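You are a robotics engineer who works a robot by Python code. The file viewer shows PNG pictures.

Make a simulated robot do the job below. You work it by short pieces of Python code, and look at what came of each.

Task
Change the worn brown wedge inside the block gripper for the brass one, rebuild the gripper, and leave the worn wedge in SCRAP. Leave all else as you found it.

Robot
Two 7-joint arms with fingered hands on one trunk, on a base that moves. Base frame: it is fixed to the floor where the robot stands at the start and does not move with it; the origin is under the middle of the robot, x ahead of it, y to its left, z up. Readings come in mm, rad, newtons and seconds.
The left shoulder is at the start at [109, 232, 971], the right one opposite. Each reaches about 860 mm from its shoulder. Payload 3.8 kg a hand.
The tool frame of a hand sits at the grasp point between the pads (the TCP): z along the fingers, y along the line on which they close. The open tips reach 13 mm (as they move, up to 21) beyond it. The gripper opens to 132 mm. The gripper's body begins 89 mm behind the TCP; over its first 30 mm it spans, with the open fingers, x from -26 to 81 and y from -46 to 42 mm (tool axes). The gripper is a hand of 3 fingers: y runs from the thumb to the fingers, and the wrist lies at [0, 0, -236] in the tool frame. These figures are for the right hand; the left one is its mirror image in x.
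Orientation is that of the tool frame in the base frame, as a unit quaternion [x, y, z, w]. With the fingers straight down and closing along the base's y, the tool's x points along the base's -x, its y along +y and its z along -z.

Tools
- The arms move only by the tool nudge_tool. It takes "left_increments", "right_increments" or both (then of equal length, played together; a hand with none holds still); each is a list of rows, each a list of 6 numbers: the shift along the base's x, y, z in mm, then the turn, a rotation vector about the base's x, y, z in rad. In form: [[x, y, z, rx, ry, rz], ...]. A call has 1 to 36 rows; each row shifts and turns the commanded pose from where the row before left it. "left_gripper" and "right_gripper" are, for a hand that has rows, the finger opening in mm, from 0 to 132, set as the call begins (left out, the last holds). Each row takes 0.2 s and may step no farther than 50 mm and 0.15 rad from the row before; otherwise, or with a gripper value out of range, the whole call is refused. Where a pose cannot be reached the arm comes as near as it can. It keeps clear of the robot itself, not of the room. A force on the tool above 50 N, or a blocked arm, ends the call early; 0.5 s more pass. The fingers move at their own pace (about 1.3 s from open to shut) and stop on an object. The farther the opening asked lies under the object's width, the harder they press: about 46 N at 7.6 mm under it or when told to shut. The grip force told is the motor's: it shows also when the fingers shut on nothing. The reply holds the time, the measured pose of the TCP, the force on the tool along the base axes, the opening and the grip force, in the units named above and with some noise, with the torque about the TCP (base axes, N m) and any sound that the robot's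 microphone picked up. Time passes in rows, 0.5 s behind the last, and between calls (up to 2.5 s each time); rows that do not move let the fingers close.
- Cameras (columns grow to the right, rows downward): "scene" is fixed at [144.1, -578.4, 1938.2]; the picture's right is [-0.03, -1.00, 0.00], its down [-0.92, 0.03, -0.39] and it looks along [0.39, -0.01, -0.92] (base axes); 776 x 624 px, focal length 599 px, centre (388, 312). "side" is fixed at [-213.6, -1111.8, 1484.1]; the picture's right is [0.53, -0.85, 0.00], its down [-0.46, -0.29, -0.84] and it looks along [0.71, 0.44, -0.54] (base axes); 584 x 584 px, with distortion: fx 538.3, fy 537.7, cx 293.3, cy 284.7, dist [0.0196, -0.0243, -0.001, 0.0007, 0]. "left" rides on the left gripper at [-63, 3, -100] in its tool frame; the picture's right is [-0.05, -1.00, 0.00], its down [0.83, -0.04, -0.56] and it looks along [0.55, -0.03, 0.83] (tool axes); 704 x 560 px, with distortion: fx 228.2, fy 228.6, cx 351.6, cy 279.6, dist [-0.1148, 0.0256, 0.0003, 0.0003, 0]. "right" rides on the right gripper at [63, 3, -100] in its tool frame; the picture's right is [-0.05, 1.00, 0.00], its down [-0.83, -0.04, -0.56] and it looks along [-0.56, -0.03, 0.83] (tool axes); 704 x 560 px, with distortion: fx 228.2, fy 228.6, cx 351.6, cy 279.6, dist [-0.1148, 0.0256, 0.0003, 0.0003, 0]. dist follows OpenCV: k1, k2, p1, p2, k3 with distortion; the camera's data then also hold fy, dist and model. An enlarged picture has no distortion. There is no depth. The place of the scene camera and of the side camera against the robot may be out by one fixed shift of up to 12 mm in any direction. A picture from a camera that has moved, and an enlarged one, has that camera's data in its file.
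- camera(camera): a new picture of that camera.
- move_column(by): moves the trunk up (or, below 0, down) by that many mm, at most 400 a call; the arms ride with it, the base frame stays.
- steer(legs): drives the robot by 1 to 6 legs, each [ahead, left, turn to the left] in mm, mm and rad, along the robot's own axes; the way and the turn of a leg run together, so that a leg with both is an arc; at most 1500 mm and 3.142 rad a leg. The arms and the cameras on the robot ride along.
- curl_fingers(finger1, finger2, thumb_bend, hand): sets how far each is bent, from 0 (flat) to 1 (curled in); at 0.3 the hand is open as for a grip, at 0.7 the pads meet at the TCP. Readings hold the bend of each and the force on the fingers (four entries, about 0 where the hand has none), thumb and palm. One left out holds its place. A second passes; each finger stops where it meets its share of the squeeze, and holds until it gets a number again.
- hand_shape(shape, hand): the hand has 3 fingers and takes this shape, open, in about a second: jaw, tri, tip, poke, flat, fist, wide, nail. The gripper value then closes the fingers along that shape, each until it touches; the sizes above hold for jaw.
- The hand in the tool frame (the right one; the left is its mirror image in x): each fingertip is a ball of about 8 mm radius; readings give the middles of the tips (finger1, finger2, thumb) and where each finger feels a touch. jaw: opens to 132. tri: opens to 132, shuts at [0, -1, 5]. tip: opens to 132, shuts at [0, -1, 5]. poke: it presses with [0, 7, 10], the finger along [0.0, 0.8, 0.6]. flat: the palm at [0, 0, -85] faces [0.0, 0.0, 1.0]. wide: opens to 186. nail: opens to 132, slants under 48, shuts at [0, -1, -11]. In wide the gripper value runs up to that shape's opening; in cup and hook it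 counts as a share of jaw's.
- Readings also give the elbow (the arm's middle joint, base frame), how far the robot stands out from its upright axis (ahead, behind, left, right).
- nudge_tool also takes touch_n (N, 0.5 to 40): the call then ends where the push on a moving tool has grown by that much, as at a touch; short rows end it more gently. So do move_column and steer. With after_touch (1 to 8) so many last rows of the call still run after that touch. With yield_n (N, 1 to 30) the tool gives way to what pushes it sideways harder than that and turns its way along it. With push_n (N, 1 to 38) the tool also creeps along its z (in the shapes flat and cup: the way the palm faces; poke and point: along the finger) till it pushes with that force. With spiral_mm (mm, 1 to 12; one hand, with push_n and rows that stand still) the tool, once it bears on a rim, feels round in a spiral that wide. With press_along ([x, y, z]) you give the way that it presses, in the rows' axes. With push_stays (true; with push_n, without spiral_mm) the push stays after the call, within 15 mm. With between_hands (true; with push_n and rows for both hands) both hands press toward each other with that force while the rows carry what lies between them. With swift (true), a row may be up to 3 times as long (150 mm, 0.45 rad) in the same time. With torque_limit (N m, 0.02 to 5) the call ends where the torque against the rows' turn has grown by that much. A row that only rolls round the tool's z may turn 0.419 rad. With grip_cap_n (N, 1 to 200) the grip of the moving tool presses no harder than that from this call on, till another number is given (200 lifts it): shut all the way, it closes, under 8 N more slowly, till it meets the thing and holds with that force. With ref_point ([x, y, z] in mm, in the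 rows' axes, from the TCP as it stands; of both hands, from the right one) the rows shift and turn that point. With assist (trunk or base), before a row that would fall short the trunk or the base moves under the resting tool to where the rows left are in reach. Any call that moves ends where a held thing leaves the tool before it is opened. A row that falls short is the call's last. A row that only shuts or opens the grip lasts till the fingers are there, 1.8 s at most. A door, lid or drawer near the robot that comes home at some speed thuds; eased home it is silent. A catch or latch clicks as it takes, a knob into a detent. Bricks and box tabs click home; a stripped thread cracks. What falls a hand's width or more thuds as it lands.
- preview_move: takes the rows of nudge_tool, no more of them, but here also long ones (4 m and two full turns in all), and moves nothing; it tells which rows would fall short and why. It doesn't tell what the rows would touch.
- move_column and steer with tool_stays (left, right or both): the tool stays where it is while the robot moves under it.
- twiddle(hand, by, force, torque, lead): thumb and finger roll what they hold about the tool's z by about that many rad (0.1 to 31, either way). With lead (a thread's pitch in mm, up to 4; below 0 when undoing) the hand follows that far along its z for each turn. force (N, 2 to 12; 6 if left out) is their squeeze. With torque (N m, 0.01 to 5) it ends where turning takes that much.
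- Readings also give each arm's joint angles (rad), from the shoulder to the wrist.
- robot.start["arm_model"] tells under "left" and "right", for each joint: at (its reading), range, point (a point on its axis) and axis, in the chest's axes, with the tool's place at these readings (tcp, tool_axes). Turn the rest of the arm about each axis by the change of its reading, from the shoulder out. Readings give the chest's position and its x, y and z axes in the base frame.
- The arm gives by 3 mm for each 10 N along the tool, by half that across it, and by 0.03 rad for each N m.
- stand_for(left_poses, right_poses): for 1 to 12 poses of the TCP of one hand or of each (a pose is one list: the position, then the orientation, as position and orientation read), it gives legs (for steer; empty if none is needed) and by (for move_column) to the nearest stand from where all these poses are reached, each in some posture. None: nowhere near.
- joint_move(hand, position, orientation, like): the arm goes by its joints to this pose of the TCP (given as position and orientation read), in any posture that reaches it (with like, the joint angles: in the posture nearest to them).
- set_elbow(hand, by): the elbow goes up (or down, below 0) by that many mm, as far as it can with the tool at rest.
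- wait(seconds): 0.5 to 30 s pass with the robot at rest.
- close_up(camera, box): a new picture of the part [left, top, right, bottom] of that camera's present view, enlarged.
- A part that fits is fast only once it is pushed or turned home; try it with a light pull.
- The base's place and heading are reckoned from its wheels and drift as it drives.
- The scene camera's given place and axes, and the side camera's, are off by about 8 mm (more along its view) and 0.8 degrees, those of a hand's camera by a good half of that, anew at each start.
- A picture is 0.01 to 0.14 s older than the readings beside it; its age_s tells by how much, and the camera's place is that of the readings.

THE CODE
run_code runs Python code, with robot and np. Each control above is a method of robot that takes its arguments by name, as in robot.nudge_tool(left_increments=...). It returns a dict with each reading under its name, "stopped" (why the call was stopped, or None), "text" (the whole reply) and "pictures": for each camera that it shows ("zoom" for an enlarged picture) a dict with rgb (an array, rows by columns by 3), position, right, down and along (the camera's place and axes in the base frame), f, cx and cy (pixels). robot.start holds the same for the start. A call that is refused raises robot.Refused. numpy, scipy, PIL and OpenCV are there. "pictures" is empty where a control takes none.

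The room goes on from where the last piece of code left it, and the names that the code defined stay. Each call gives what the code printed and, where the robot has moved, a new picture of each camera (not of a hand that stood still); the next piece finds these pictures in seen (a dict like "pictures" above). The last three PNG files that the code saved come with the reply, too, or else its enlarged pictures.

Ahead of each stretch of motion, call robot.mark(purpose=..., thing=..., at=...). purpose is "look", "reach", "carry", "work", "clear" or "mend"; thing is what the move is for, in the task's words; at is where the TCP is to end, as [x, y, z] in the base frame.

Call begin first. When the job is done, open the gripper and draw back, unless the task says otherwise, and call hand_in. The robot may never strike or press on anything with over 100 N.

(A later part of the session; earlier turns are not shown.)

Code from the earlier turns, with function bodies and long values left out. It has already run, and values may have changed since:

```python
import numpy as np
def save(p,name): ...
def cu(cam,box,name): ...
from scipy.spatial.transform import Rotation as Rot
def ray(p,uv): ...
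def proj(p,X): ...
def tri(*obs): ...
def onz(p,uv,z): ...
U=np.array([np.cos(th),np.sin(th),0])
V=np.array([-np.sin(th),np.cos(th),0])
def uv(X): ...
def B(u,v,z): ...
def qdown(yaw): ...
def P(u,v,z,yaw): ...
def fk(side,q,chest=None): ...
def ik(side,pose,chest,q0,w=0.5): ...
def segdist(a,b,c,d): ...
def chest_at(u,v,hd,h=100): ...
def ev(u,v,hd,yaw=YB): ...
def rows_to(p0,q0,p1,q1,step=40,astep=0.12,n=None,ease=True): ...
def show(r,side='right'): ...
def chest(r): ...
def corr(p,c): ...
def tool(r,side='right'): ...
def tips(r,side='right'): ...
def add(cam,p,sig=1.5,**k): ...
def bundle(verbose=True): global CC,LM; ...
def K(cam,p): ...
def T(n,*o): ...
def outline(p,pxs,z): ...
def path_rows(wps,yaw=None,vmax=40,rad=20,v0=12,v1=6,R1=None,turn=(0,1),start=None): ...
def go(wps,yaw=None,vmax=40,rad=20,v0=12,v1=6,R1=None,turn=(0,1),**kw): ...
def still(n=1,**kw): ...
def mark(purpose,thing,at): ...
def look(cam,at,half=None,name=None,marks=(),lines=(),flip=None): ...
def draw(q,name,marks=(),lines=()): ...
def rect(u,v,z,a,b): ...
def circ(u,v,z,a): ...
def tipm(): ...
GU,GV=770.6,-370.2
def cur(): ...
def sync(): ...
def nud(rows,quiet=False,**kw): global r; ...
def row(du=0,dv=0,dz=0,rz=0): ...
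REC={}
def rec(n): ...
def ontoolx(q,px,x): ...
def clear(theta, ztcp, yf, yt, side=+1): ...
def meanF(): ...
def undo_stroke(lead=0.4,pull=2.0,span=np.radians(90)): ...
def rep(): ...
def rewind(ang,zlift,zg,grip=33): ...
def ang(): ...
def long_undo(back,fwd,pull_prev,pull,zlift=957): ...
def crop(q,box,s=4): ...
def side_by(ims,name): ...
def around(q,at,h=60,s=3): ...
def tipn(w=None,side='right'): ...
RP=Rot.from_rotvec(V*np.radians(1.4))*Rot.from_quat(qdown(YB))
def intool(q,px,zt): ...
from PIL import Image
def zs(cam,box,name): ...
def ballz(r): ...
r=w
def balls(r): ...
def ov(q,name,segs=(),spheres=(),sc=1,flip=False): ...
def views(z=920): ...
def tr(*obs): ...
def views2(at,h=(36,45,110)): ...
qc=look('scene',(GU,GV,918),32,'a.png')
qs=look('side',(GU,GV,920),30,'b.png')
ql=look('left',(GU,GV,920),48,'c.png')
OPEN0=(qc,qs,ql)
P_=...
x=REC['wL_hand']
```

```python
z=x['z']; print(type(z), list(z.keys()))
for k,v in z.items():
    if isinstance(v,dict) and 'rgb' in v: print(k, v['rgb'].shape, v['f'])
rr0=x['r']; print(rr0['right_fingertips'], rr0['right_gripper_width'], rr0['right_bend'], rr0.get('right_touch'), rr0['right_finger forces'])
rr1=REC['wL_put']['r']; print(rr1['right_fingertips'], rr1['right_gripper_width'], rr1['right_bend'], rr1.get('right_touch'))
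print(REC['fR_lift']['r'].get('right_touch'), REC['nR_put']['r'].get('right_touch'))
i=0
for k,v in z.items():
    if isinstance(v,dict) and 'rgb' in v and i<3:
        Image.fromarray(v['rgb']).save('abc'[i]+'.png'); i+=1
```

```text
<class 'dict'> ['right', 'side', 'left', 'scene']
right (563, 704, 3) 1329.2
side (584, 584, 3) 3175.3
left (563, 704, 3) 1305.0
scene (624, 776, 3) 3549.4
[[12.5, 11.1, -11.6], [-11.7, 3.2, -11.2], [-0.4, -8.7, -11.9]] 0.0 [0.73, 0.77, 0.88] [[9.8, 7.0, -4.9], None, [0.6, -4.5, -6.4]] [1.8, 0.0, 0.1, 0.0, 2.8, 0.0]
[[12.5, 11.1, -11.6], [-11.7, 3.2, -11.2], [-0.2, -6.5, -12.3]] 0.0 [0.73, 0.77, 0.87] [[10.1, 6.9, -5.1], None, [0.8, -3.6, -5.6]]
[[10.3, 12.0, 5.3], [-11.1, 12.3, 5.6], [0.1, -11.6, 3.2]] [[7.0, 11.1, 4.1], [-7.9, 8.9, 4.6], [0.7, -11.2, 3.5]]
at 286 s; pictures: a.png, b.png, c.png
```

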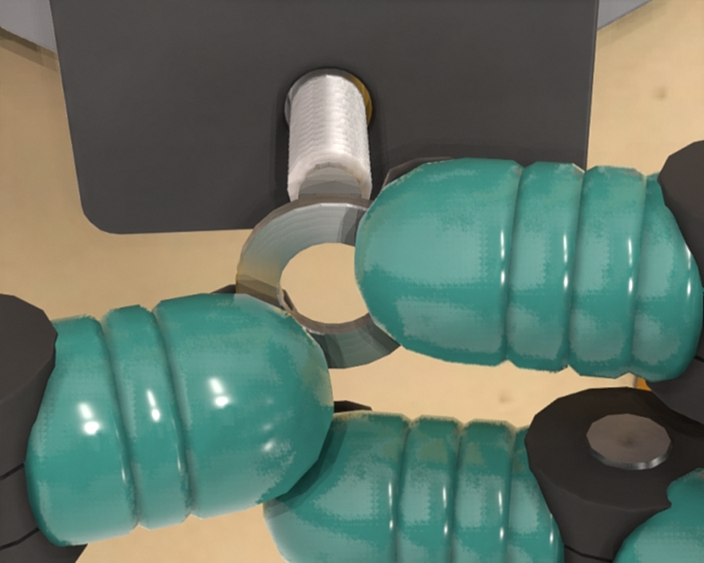

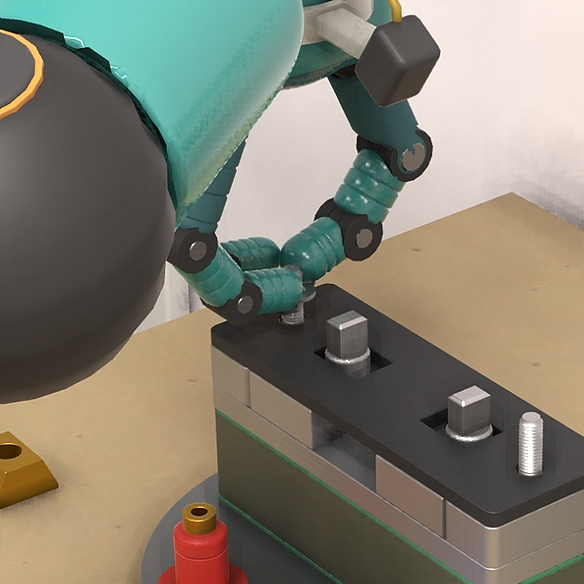

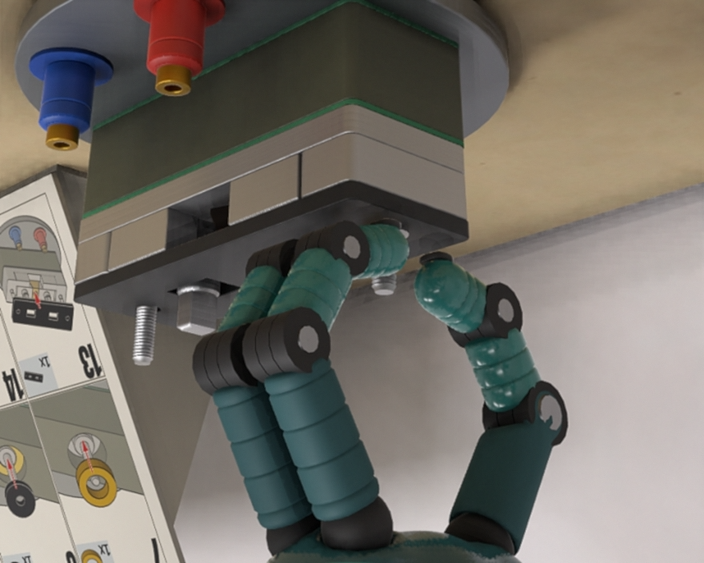

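```python
Vn=np.array(V,float); Un=np.array(U,float)
R00=Rot.from_rotvec(-np.radians(1.4)*Vn)*RP
print(np.round(R00.as_matrix(),3))
def Rth(th_deg,p_deg=0,roll_deg=0):
    return Rot.from_rotvec([0,0,np.radians(th_deg)])*R00*Rot.from_rotvec([-np.radians(p_deg),np.radians(roll_deg),0])
def tcp_for(at,R,off):
    return uv(B(*at)-R.apply(off))
RSL=Rth(28,2)
tL=tcp_for((769.9,-336.6,933),RSL,[-6,-0.5,4.4]); print(tL)
mark('reach','left slider',tuple(tL))
go([(598.3,-307.1,905),(690,-325,975),(tL[0],tL[1],975),(tL[0],tL[1],960)],vmax=40,rad=25,R1=RSL,turn=(0.2,0.95))
qs,ql,qr=views2((770,-337,935),(36,50,90))
```

```text
[[-0.3 -0.9  0. ]
 [-0.9  0.3  0. ]
 [-0.   0.  -1. ]]
[ 772.4 -342.1  937.4]
t 287.9 stop None
 uvz [ 771.8 -341.8  960.3] yaw-YB deg 28.12 z axis(uv) [-0.0269, -0.0195]
 F(uvz) [0.3 0.3 0.4] T [0.02, 0.03, 0.0] w 68.2 gf 0.0 jaw
 ff [0.1, 0.0, 0.0, 0.1, 0.0, 0.1] tips [[12.7, 43.3, 4.7], [-12.5, 41.9, 4.7], [0.5, -42.8, 3.5]]
 q [2.145, 0.96, -1.271, 1.031, -1.454, 1.813, 0.194] chest [87.9, -226.8, 1054.8]
  | right joints allow a turn about the tool's z of: [2.793, -3.142]
 CMD [ 772.4 -342.1  960. ]
at 288 s; pictures: scene, right, side, a.png, b.png, c.png
```

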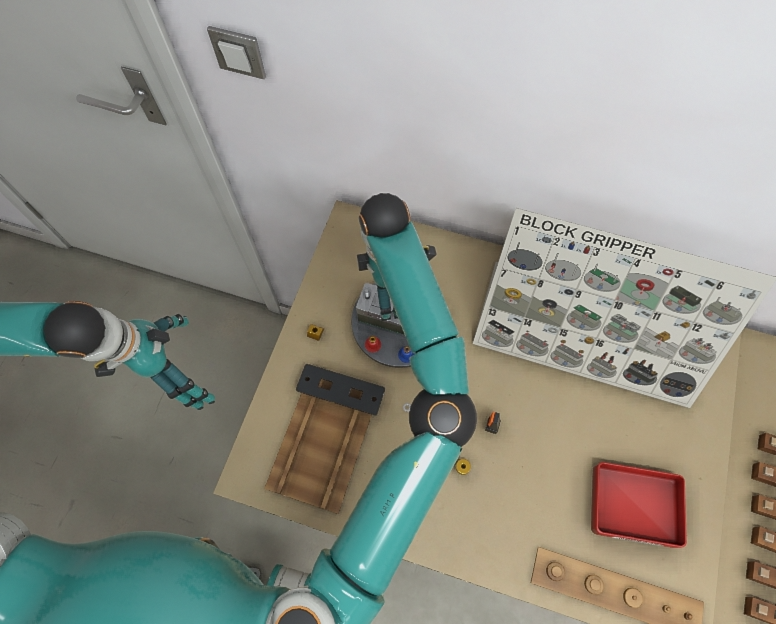

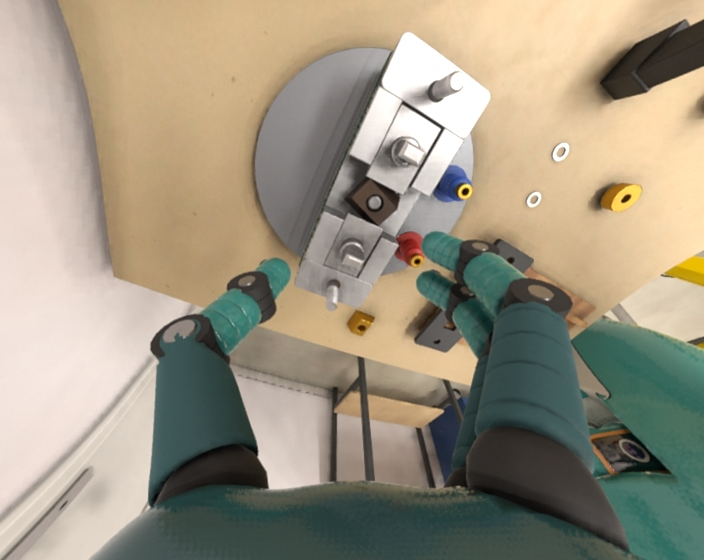

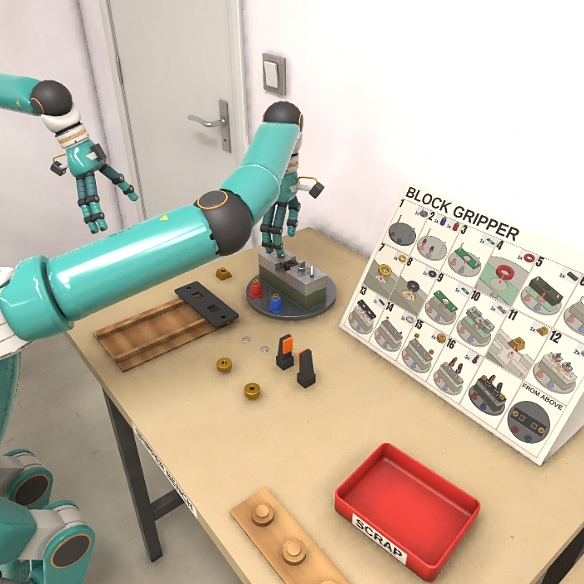

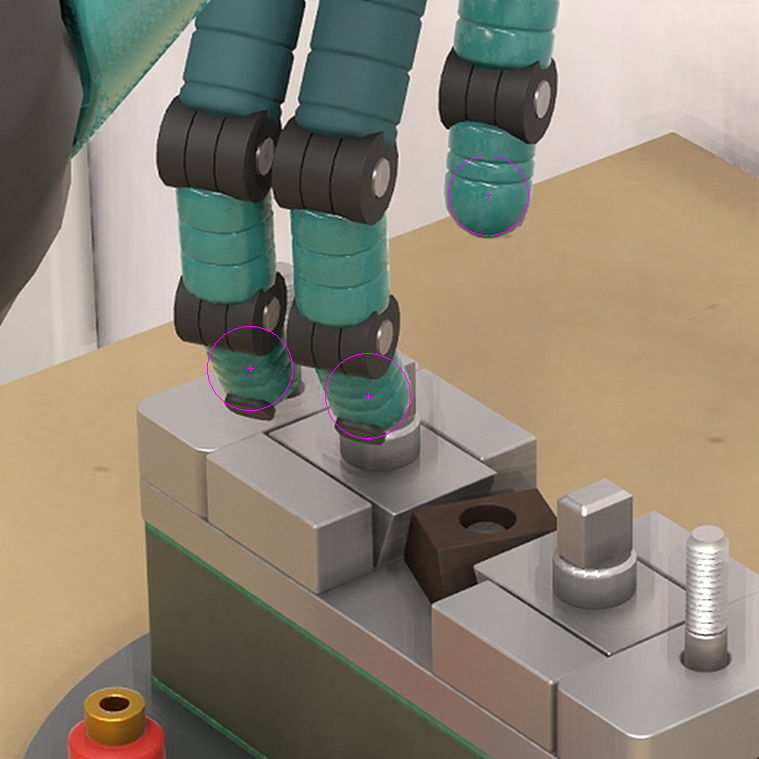

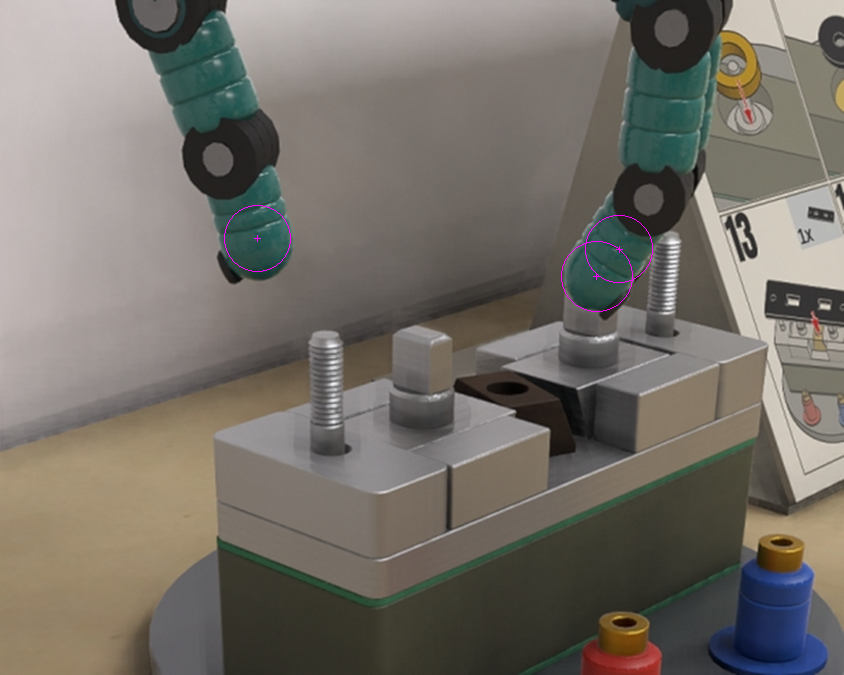

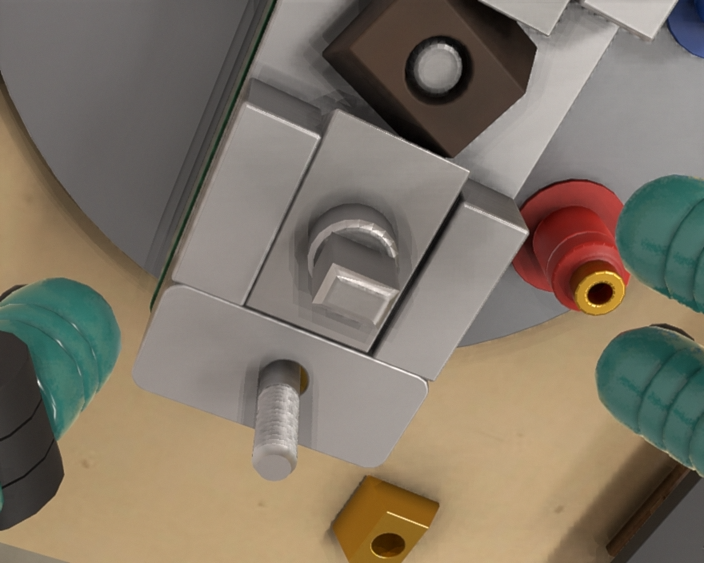

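```python
def oz(q,px,z): return np.round(uv(onz(q,px,z)),1)
print('post top',oz(qr,(353,293),938.2), 'stud top',oz(qr,(274,465),945))
for nm,px in dict(bi=(333,110),fi=(468,171),fo=(368,351),bo=(247,304),wb=(321,135),wf=(463,203),wfo=(528,233),wbo=(247,104),hole=(438,70)).items(): print(nm,oz(qr,px,917.3))
print('tri post', tr((qr,(353,293)),(OPEN0[1],(193,159)),(OPEN0[2],(425,315))))
# fingertips as the hand camera sees them
for nm,px,zt in (('thumb',(63,335),3.5),('f2',(650,378),4.7),('f1',(678,238),4.7)): print(nm, np.round(intool(qr,px,zt),1))
for X in balls(r): print(np.round(proj(qr,X),0))
ov(qr,'c.png',(),[(X,8,'magenta') for X in balls(r)],1.3)
```

```text
post top [ 770.2 -337.6  938.2] stud top [ 769.8 -305.3  945. ]
bi [ 782.6 -357.1  917.3]
fi [ 757.2 -357.4  917.3]
fo [ 756.6 -317.4  917.3]
bo [ 781.8 -317.3  917.3]
wb [ 782.6 -352.4  917.3]
wf [ 755.  -352.   917.3]
wfo [ 741.5 -351.9  917.3]
wbo [ 795.7 -352.   917.3]
hole [ 770.  -370.1  917.3]
tri post (array([ 769.9, -337.4,  938. ]), [[1.6, 1.3], [1.2, 0.3], [0.6, -0.2]])
thumb [  0.6 -41.3   3.5]
f2 [-10.6  41.4   4.7]
f1 [11.4 41.8  4.7]
[691. 229.]
[651. 388.]
[ 52. 336.]
at 288 s; pictures: c.png
```

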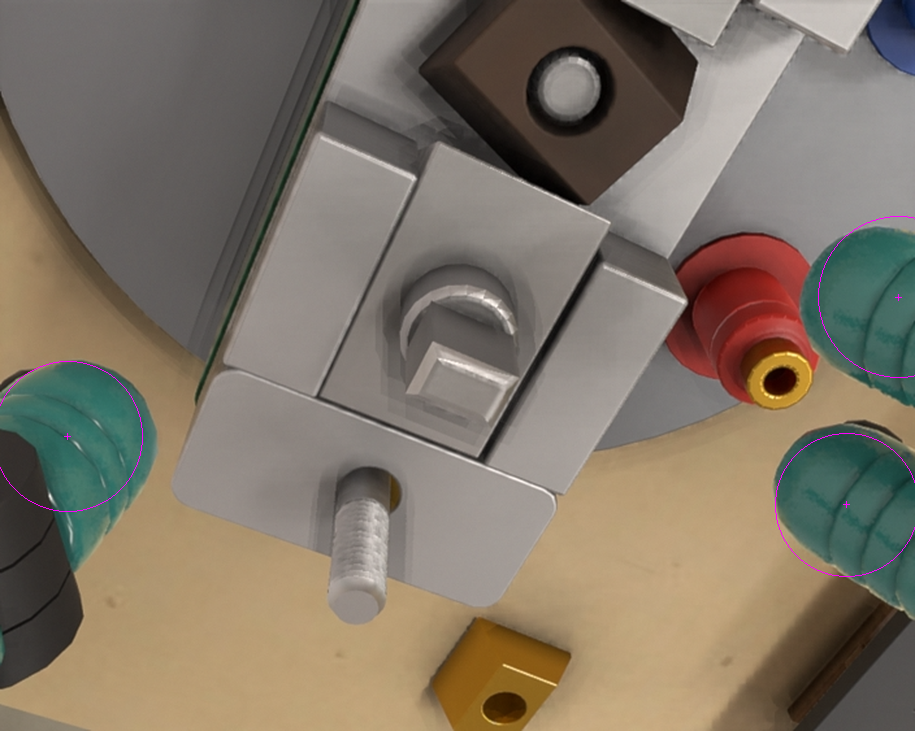

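```python
go([(772.6,-342.2,937.4)],vmax=10,v0=6,v1=3,R1=RSL,grip=22)
print(ballz(r))
qs,ql,qr=views2((770,-337,930),(30,40,80))
```

```text
t 289.0 stop None
 uvz [ 772.3 -342.2  936.5] yaw-YB deg 28.12 z axis(uv) [-0.0269, -0.0195]
 F(uvz) [ 0.4 -0.5  0.4] T [0.0, -0.01, -0.03] w 28.2 gf 1.0 jaw
 ff [0.0, 0.0, 0.1, 0.0, 0.0, 0.1] tips [[11.9, 22.9, 5.2], [-12.7, 22.2, 5.1], [-0.3, -22.8, 3.9]]
 q [2.105, 0.967, -1.274, 1.063, -1.463, 1.773, 0.206] chest [88.0, -226.8, 1054.8]
  | right joints allow a turn about the tool's z of: [2.793, -3.142]
 CMD [ 772.6 -342.2  937.4]
[[ 757.6 -363.6  932.1]
 [ 746.6 -341.6  932.1]
 [ 792.2 -331.3  931.8]]
at 289 s; pictures: scene, right, side, a.png, b.png, c.png
```

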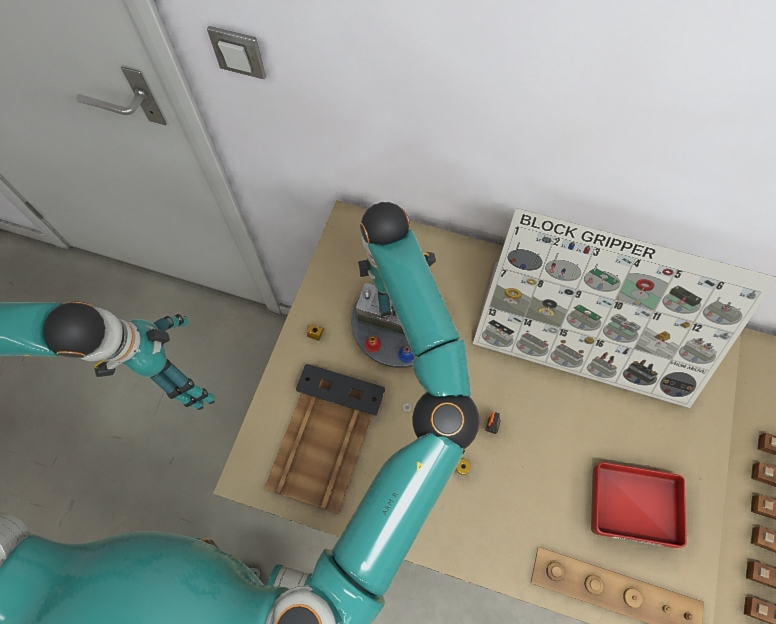

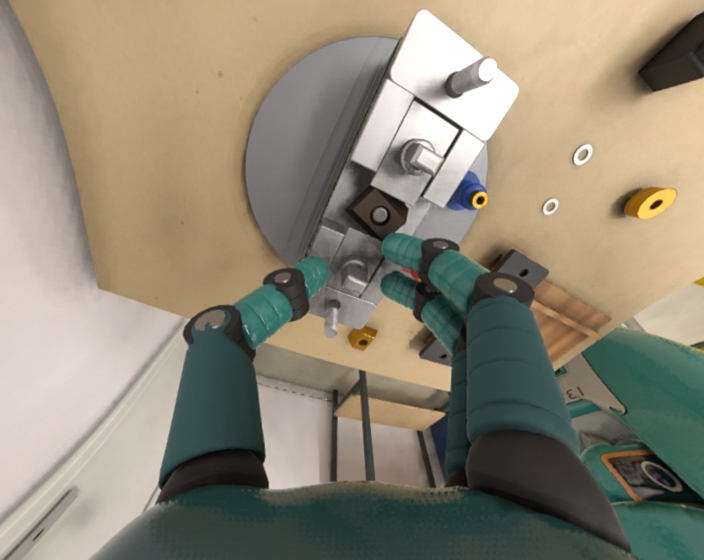

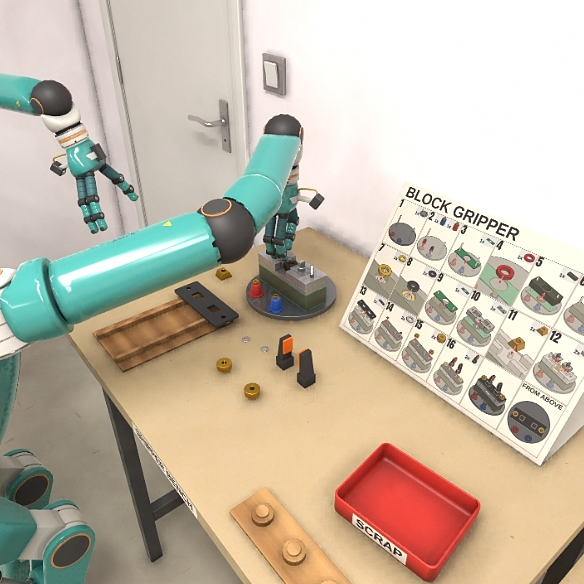

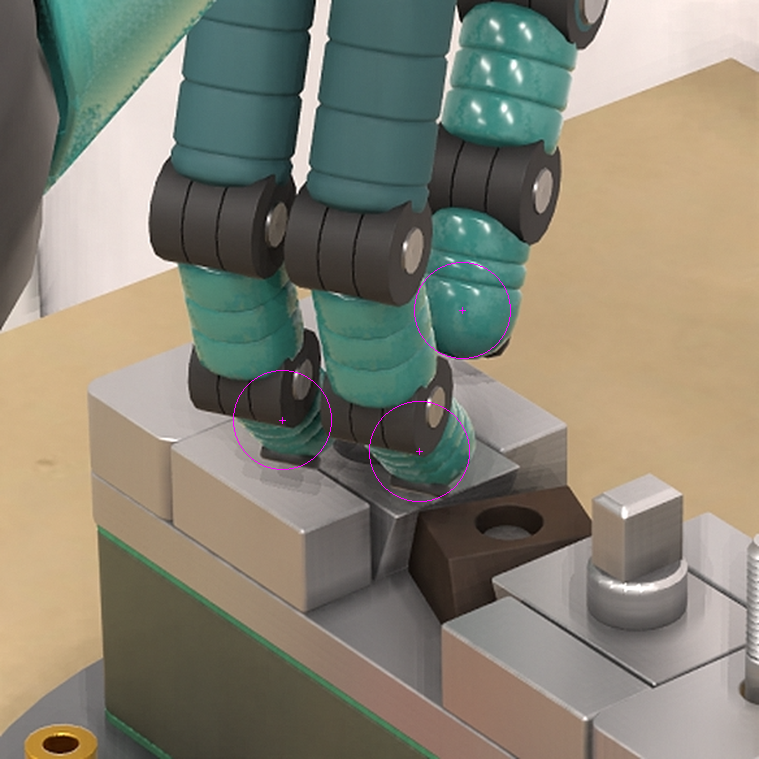

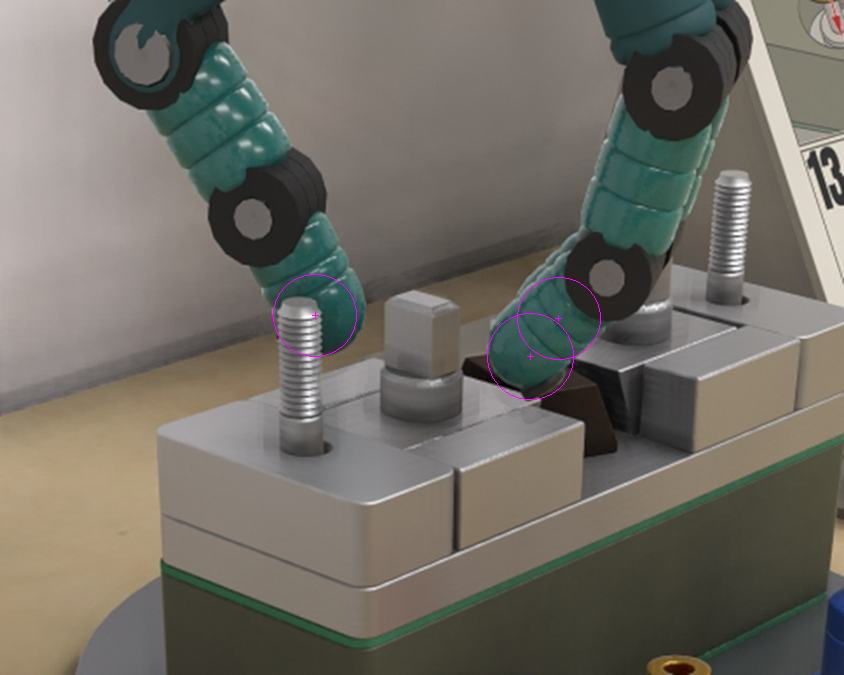

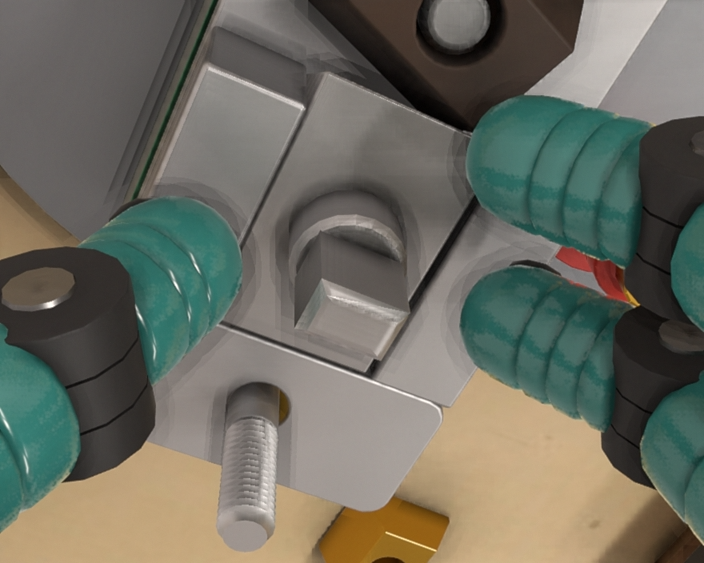

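```python
nud([row(dz=0.4)]+[row()]*3,grip=0,grip_cap_n=10)
print(ballz(r))
qs,ql,qr=views2((770,-337,930),(30,40,80))
```

```text
t 290.8 stop None
 uvz [ 772.4 -342.1  936.7] yaw-YB deg 28.12 z axis(uv) [-0.0281, -0.0169]
 F(uvz) [-0.1  0.3 -0.4] T [0.01, 0.02, 0.04] w 3.9 gf 9.7 jaw
 ff [0.0, 7.0, 0.0, 0.0, 7.3, 0.0] tips [[12.1, 2.2, 1.7], [-12.5, 11.8, 5.5], [0.0, -10.5, 3.8]]
 q [2.105, 0.967, -1.274, 1.061, -1.461, 1.773, 0.206] chest [88.0, -226.7, 1054.8]
  | left_mean force: [0.19, -0.34, 0.3]
  | right_mean force: [-0.09, 0.13, 0.21]
  | right_touch: [-, [-8.7, 7.3, 4.3], [-3.5, -4.3, 3.2]]
  | right joints allow a turn about the tool's z of: [2.793, -3.142]
 CMD [ 772.6 -342.2  937.8]
[[ 776.1 -353.9  935.1]
 [ 755.9 -336.7  931.6]
 [ 781.5 -337.2  932.6]]
at 291 s; pictures: scene, right, side, a.png, b.png, c.png
```

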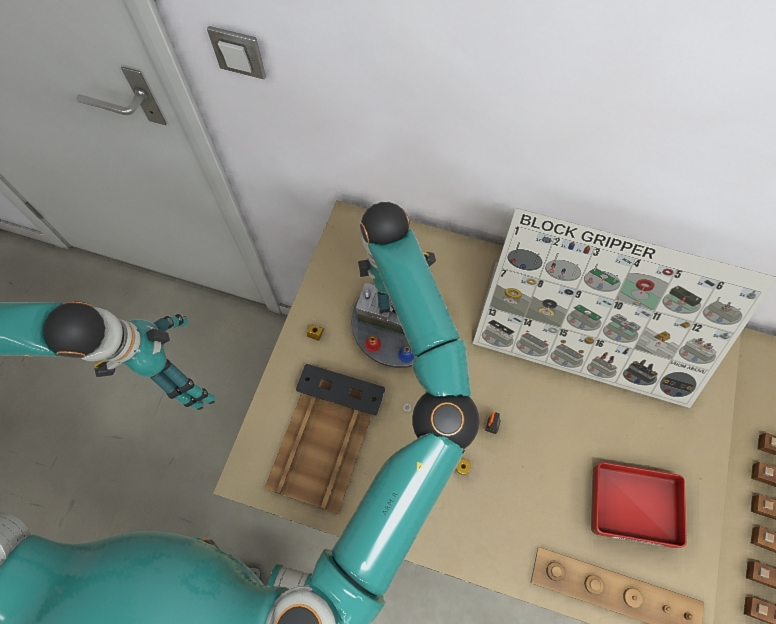

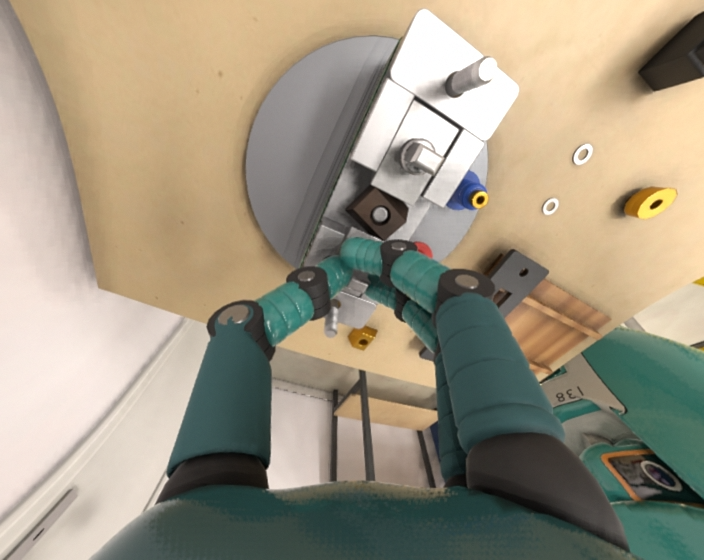

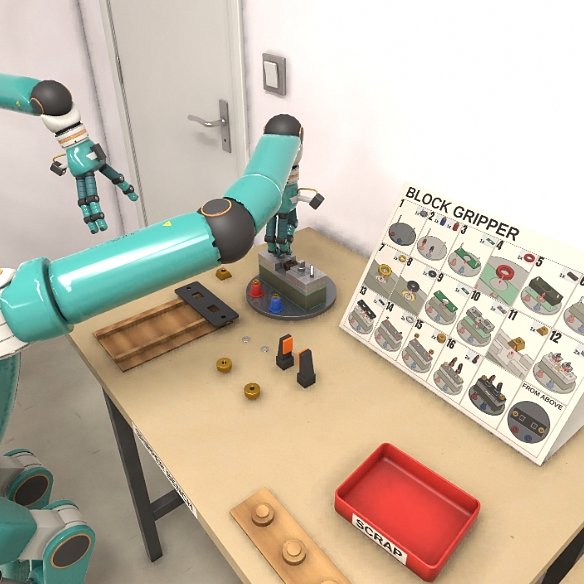

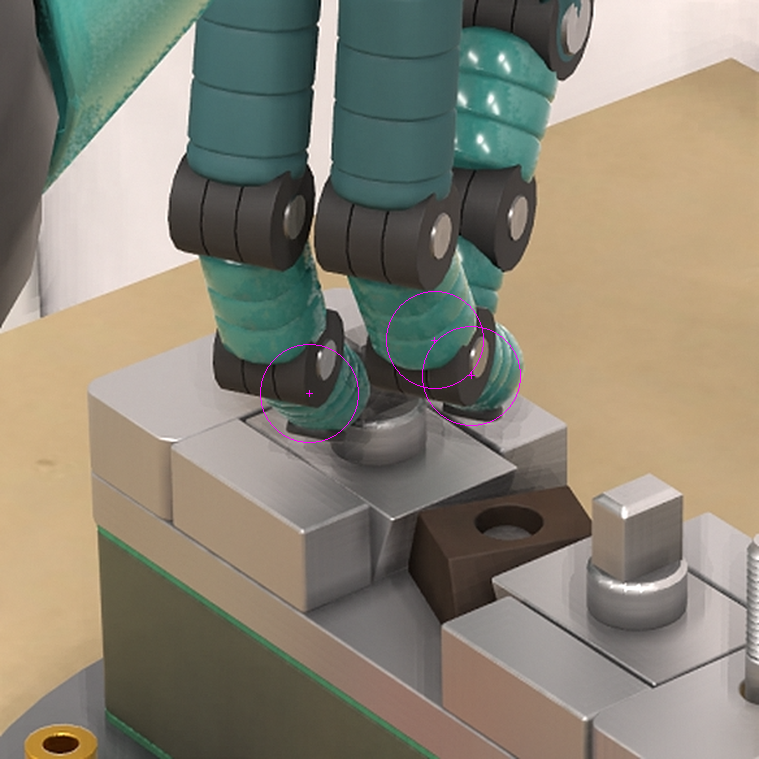

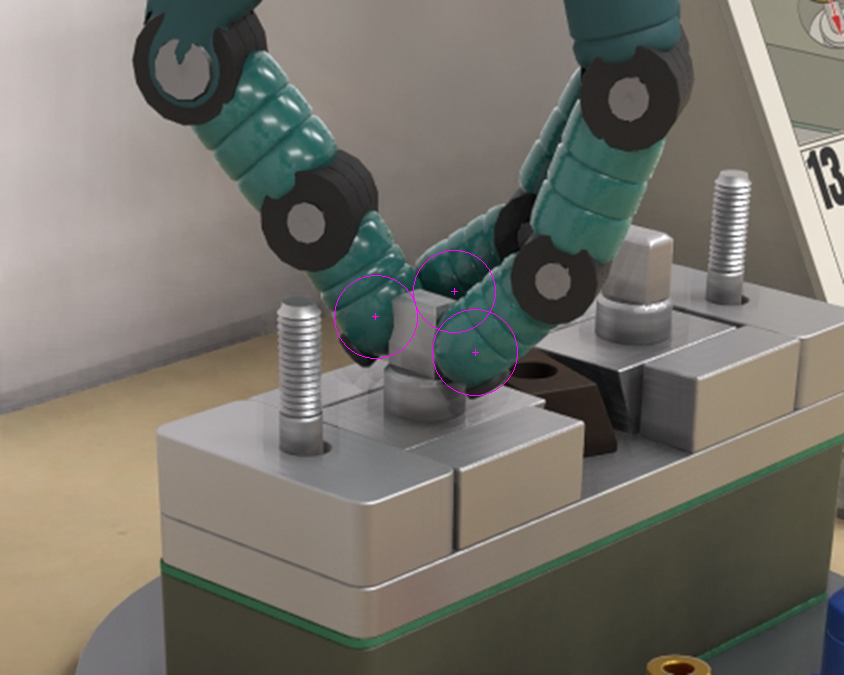

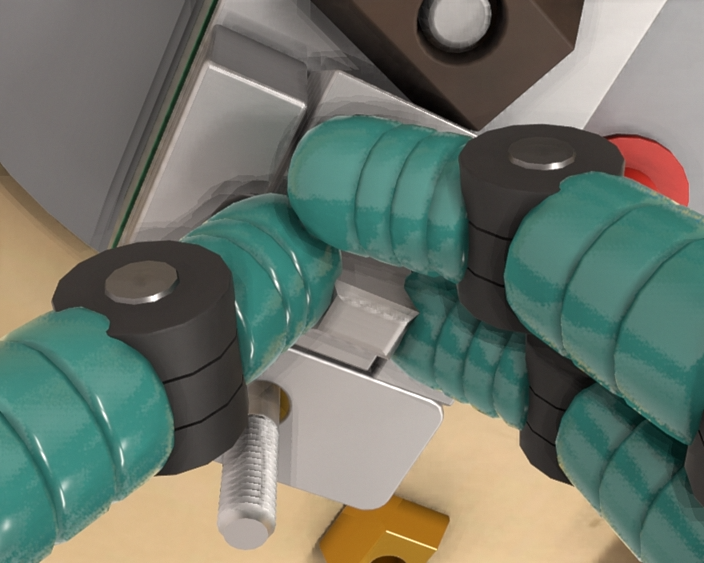

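```python
rec('sL_grasp')
SLP=(790,-232)
mark('carry','left slider',(SLP[0],SLP[1],873))
nud([row(dz=2),row(dz=3),row(dz=4),row(dz=5),row(dz=6),row(dz=6)])
print(ballz(r))
qs,ql,qr=views2((770,-337,940),(30,45,90))
```

```text
t 292.4 stop None
 uvz [ 773.9 -341.3  963.2] yaw-YB deg 28.12 z axis(uv) [-0.0281, -0.0169]
 F(uvz) [ 0.4 -0.2 -1.6] T [-0.03, -0.03, 0.02] w 2.0 gf 10.1 jaw
 ff [0.0, 7.2, 0.1, 0.1, 7.5, 0.0] tips [[11.8, 1.1, 2.9], [-12.5, 11.8, 5.5], [-0.1, -9.1, 4.0]]
 q [2.15, 0.955, -1.267, 1.019, -1.456, 1.82, 0.188] chest [88.0, -226.7, 1054.8]
  | right_touch: [-, [-9.3, 7.5, 5.4], [-3.7, -3.3, 3.9]]
  | right joints allow a turn about the tool's z of: [2.793, -3.142]
 CMD [ 772.6 -342.2  963.8]
[[ 778.4 -352.3  960.4]
 [ 757.4 -335.9  958.1]
 [ 781.7 -337.   958.9]]
at 292 s; pictures: scene, right, side, a.png, b.png, c.png
```

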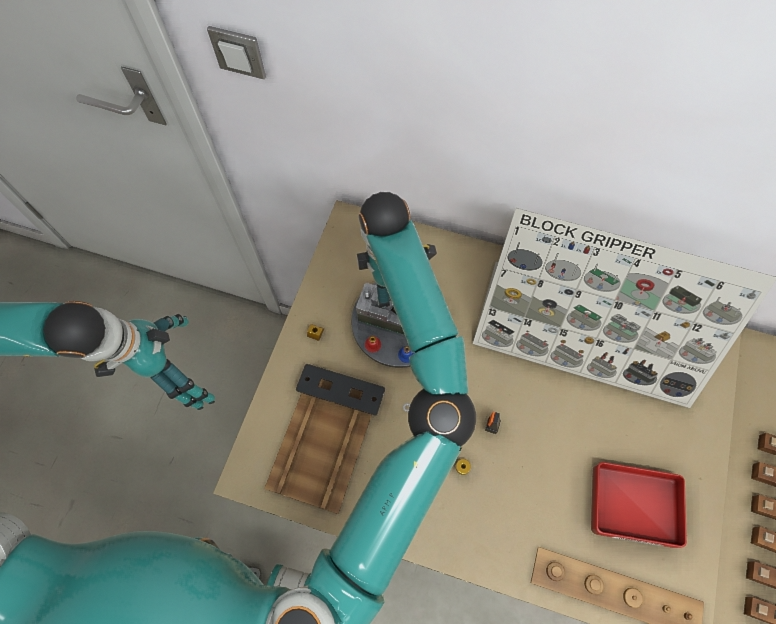

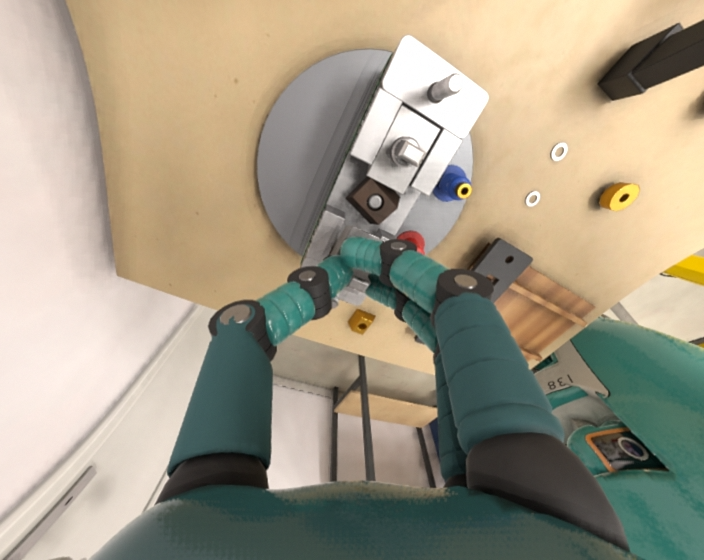

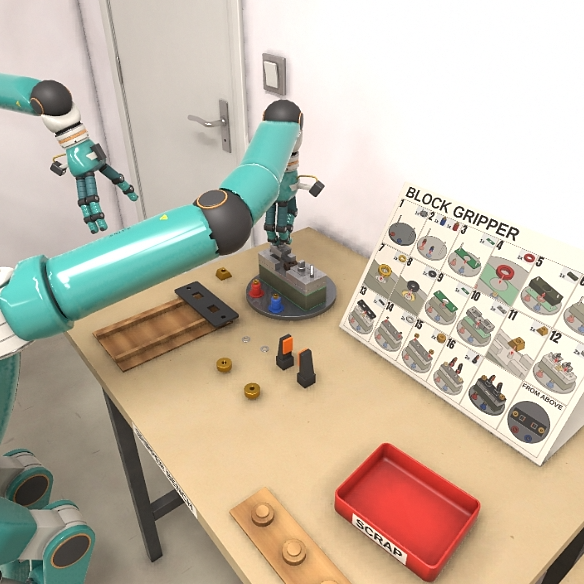

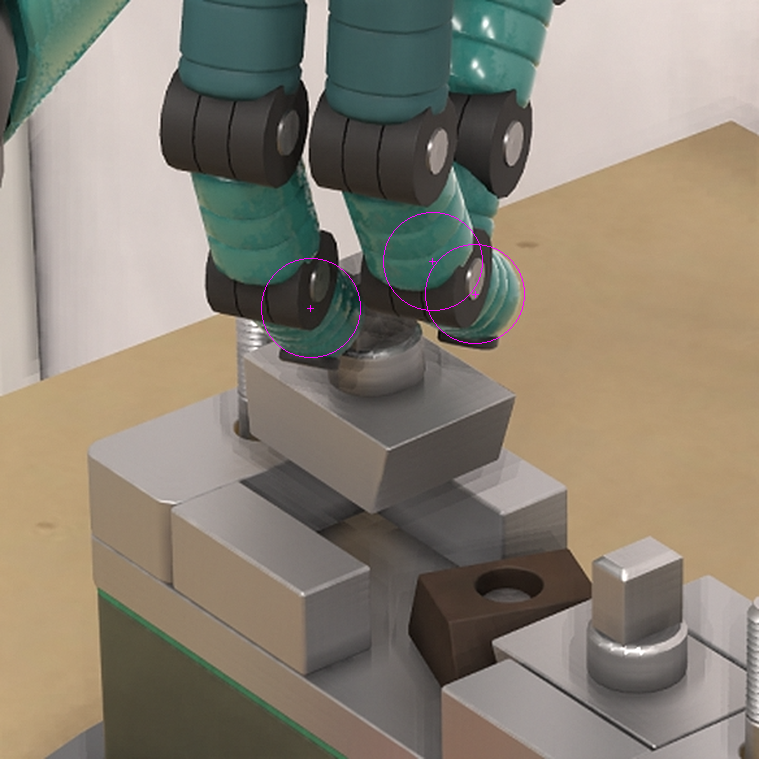

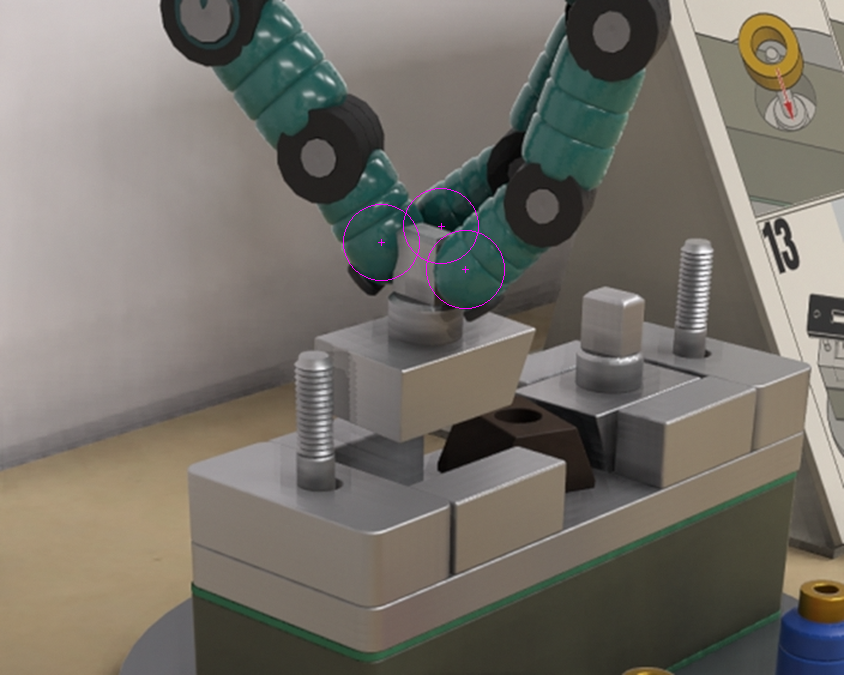

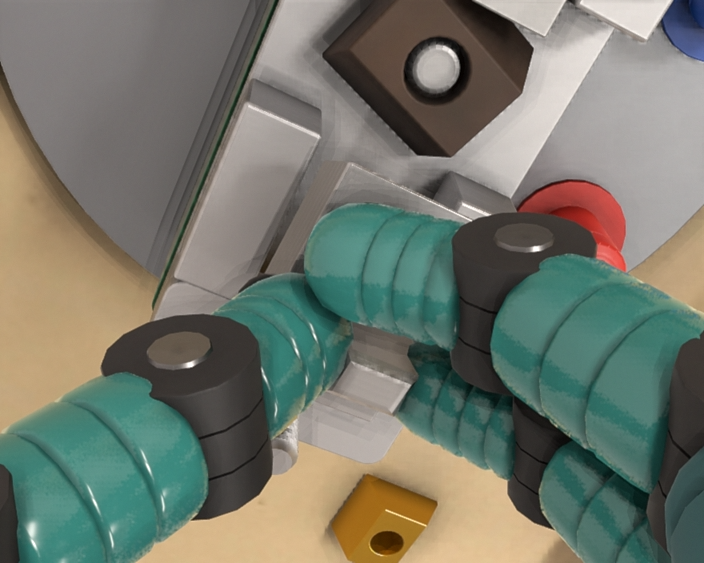

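```python
go([(772.6,-342.2,992),(792,-232,992),(792,-232,882)],vmax=35,rad=22,v0=10,v1=6,R1=RSL)
nud([row(dz=-2.5)]*2+[row(dz=-1.2)]*8,touch_n=3)
qs,ql,qr=views2((790,-230,860),(30,60,90))
```

```text
t 294.7 stop None
 uvz [ 791.6 -232.3  880.6] yaw-YB deg 28.12 z axis(uv) [-0.0269, -0.0195]
 F(uvz) [ 0.7 -0.3 -2. ] T [0.01, 0.03, -0.03] w 1.8 gf 10.4 jaw
 ff [0.1, 7.6, 0.1, 0.0, 8.0, 0.1] tips [[11.9, 0.8, 2.3], [-12.5, 11.8, 5.5], [-0.1, -9.1, 4.0]]
 q [2.101, 0.621, -1.307, 0.744, -1.517, 1.684, 0.211] chest [88.1, -226.8, 1054.8]
  | right_touch: [-, [-9.2, 7.4, 4.8], [-2.6, -4.3, 3.5]]
  | right joints allow a turn about the tool's z of: [2.793, -3.142]
 CMD [ 792. -232.  882.]
t 296.4 stop stopped in row 6 (right hand): the force on the tool changed by as much as was asked; the commanded pose now lies on the row's line, as far along as the tool got
 uvz [ 791.7 -231.4  876.8] yaw-YB deg 28.12 z axis(uv) [-0.0269, -0.0195]
 F(uvz) [0.  0.9 0.6] T [-0.02, -0.02, 0.01] w 1.9 gf 10.2 jaw
 ff [0.0, 8.4, 0.1, 0.1, 9.3, 0.1] tips [[11.9, 0.8, 2.3], [-12.0, 11.3, 5.6], [-0.9, -10.8, 4.3]]
 q [2.093, 0.62, -1.309, 0.745, -1.518, 1.676, 0.213] chest [87.9, -226.8, 1054.8]
  | right_touch: [-, [-9.5, 6.6, 4.7], [-2.8, -4.0, 4.7]]
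  | right joints allow a turn about the tool's z of: [2.793, -3.142]
  | stopped in row 6 (right hand): the force on the tool changed by as much as was asked; the commanded pose now lies on the row's line, as far along as the tool got
 CMD [ 791.7 -231.4  876.8]
at 296 s; pictures: scene, right, side, a.png, b.png, c.png
```

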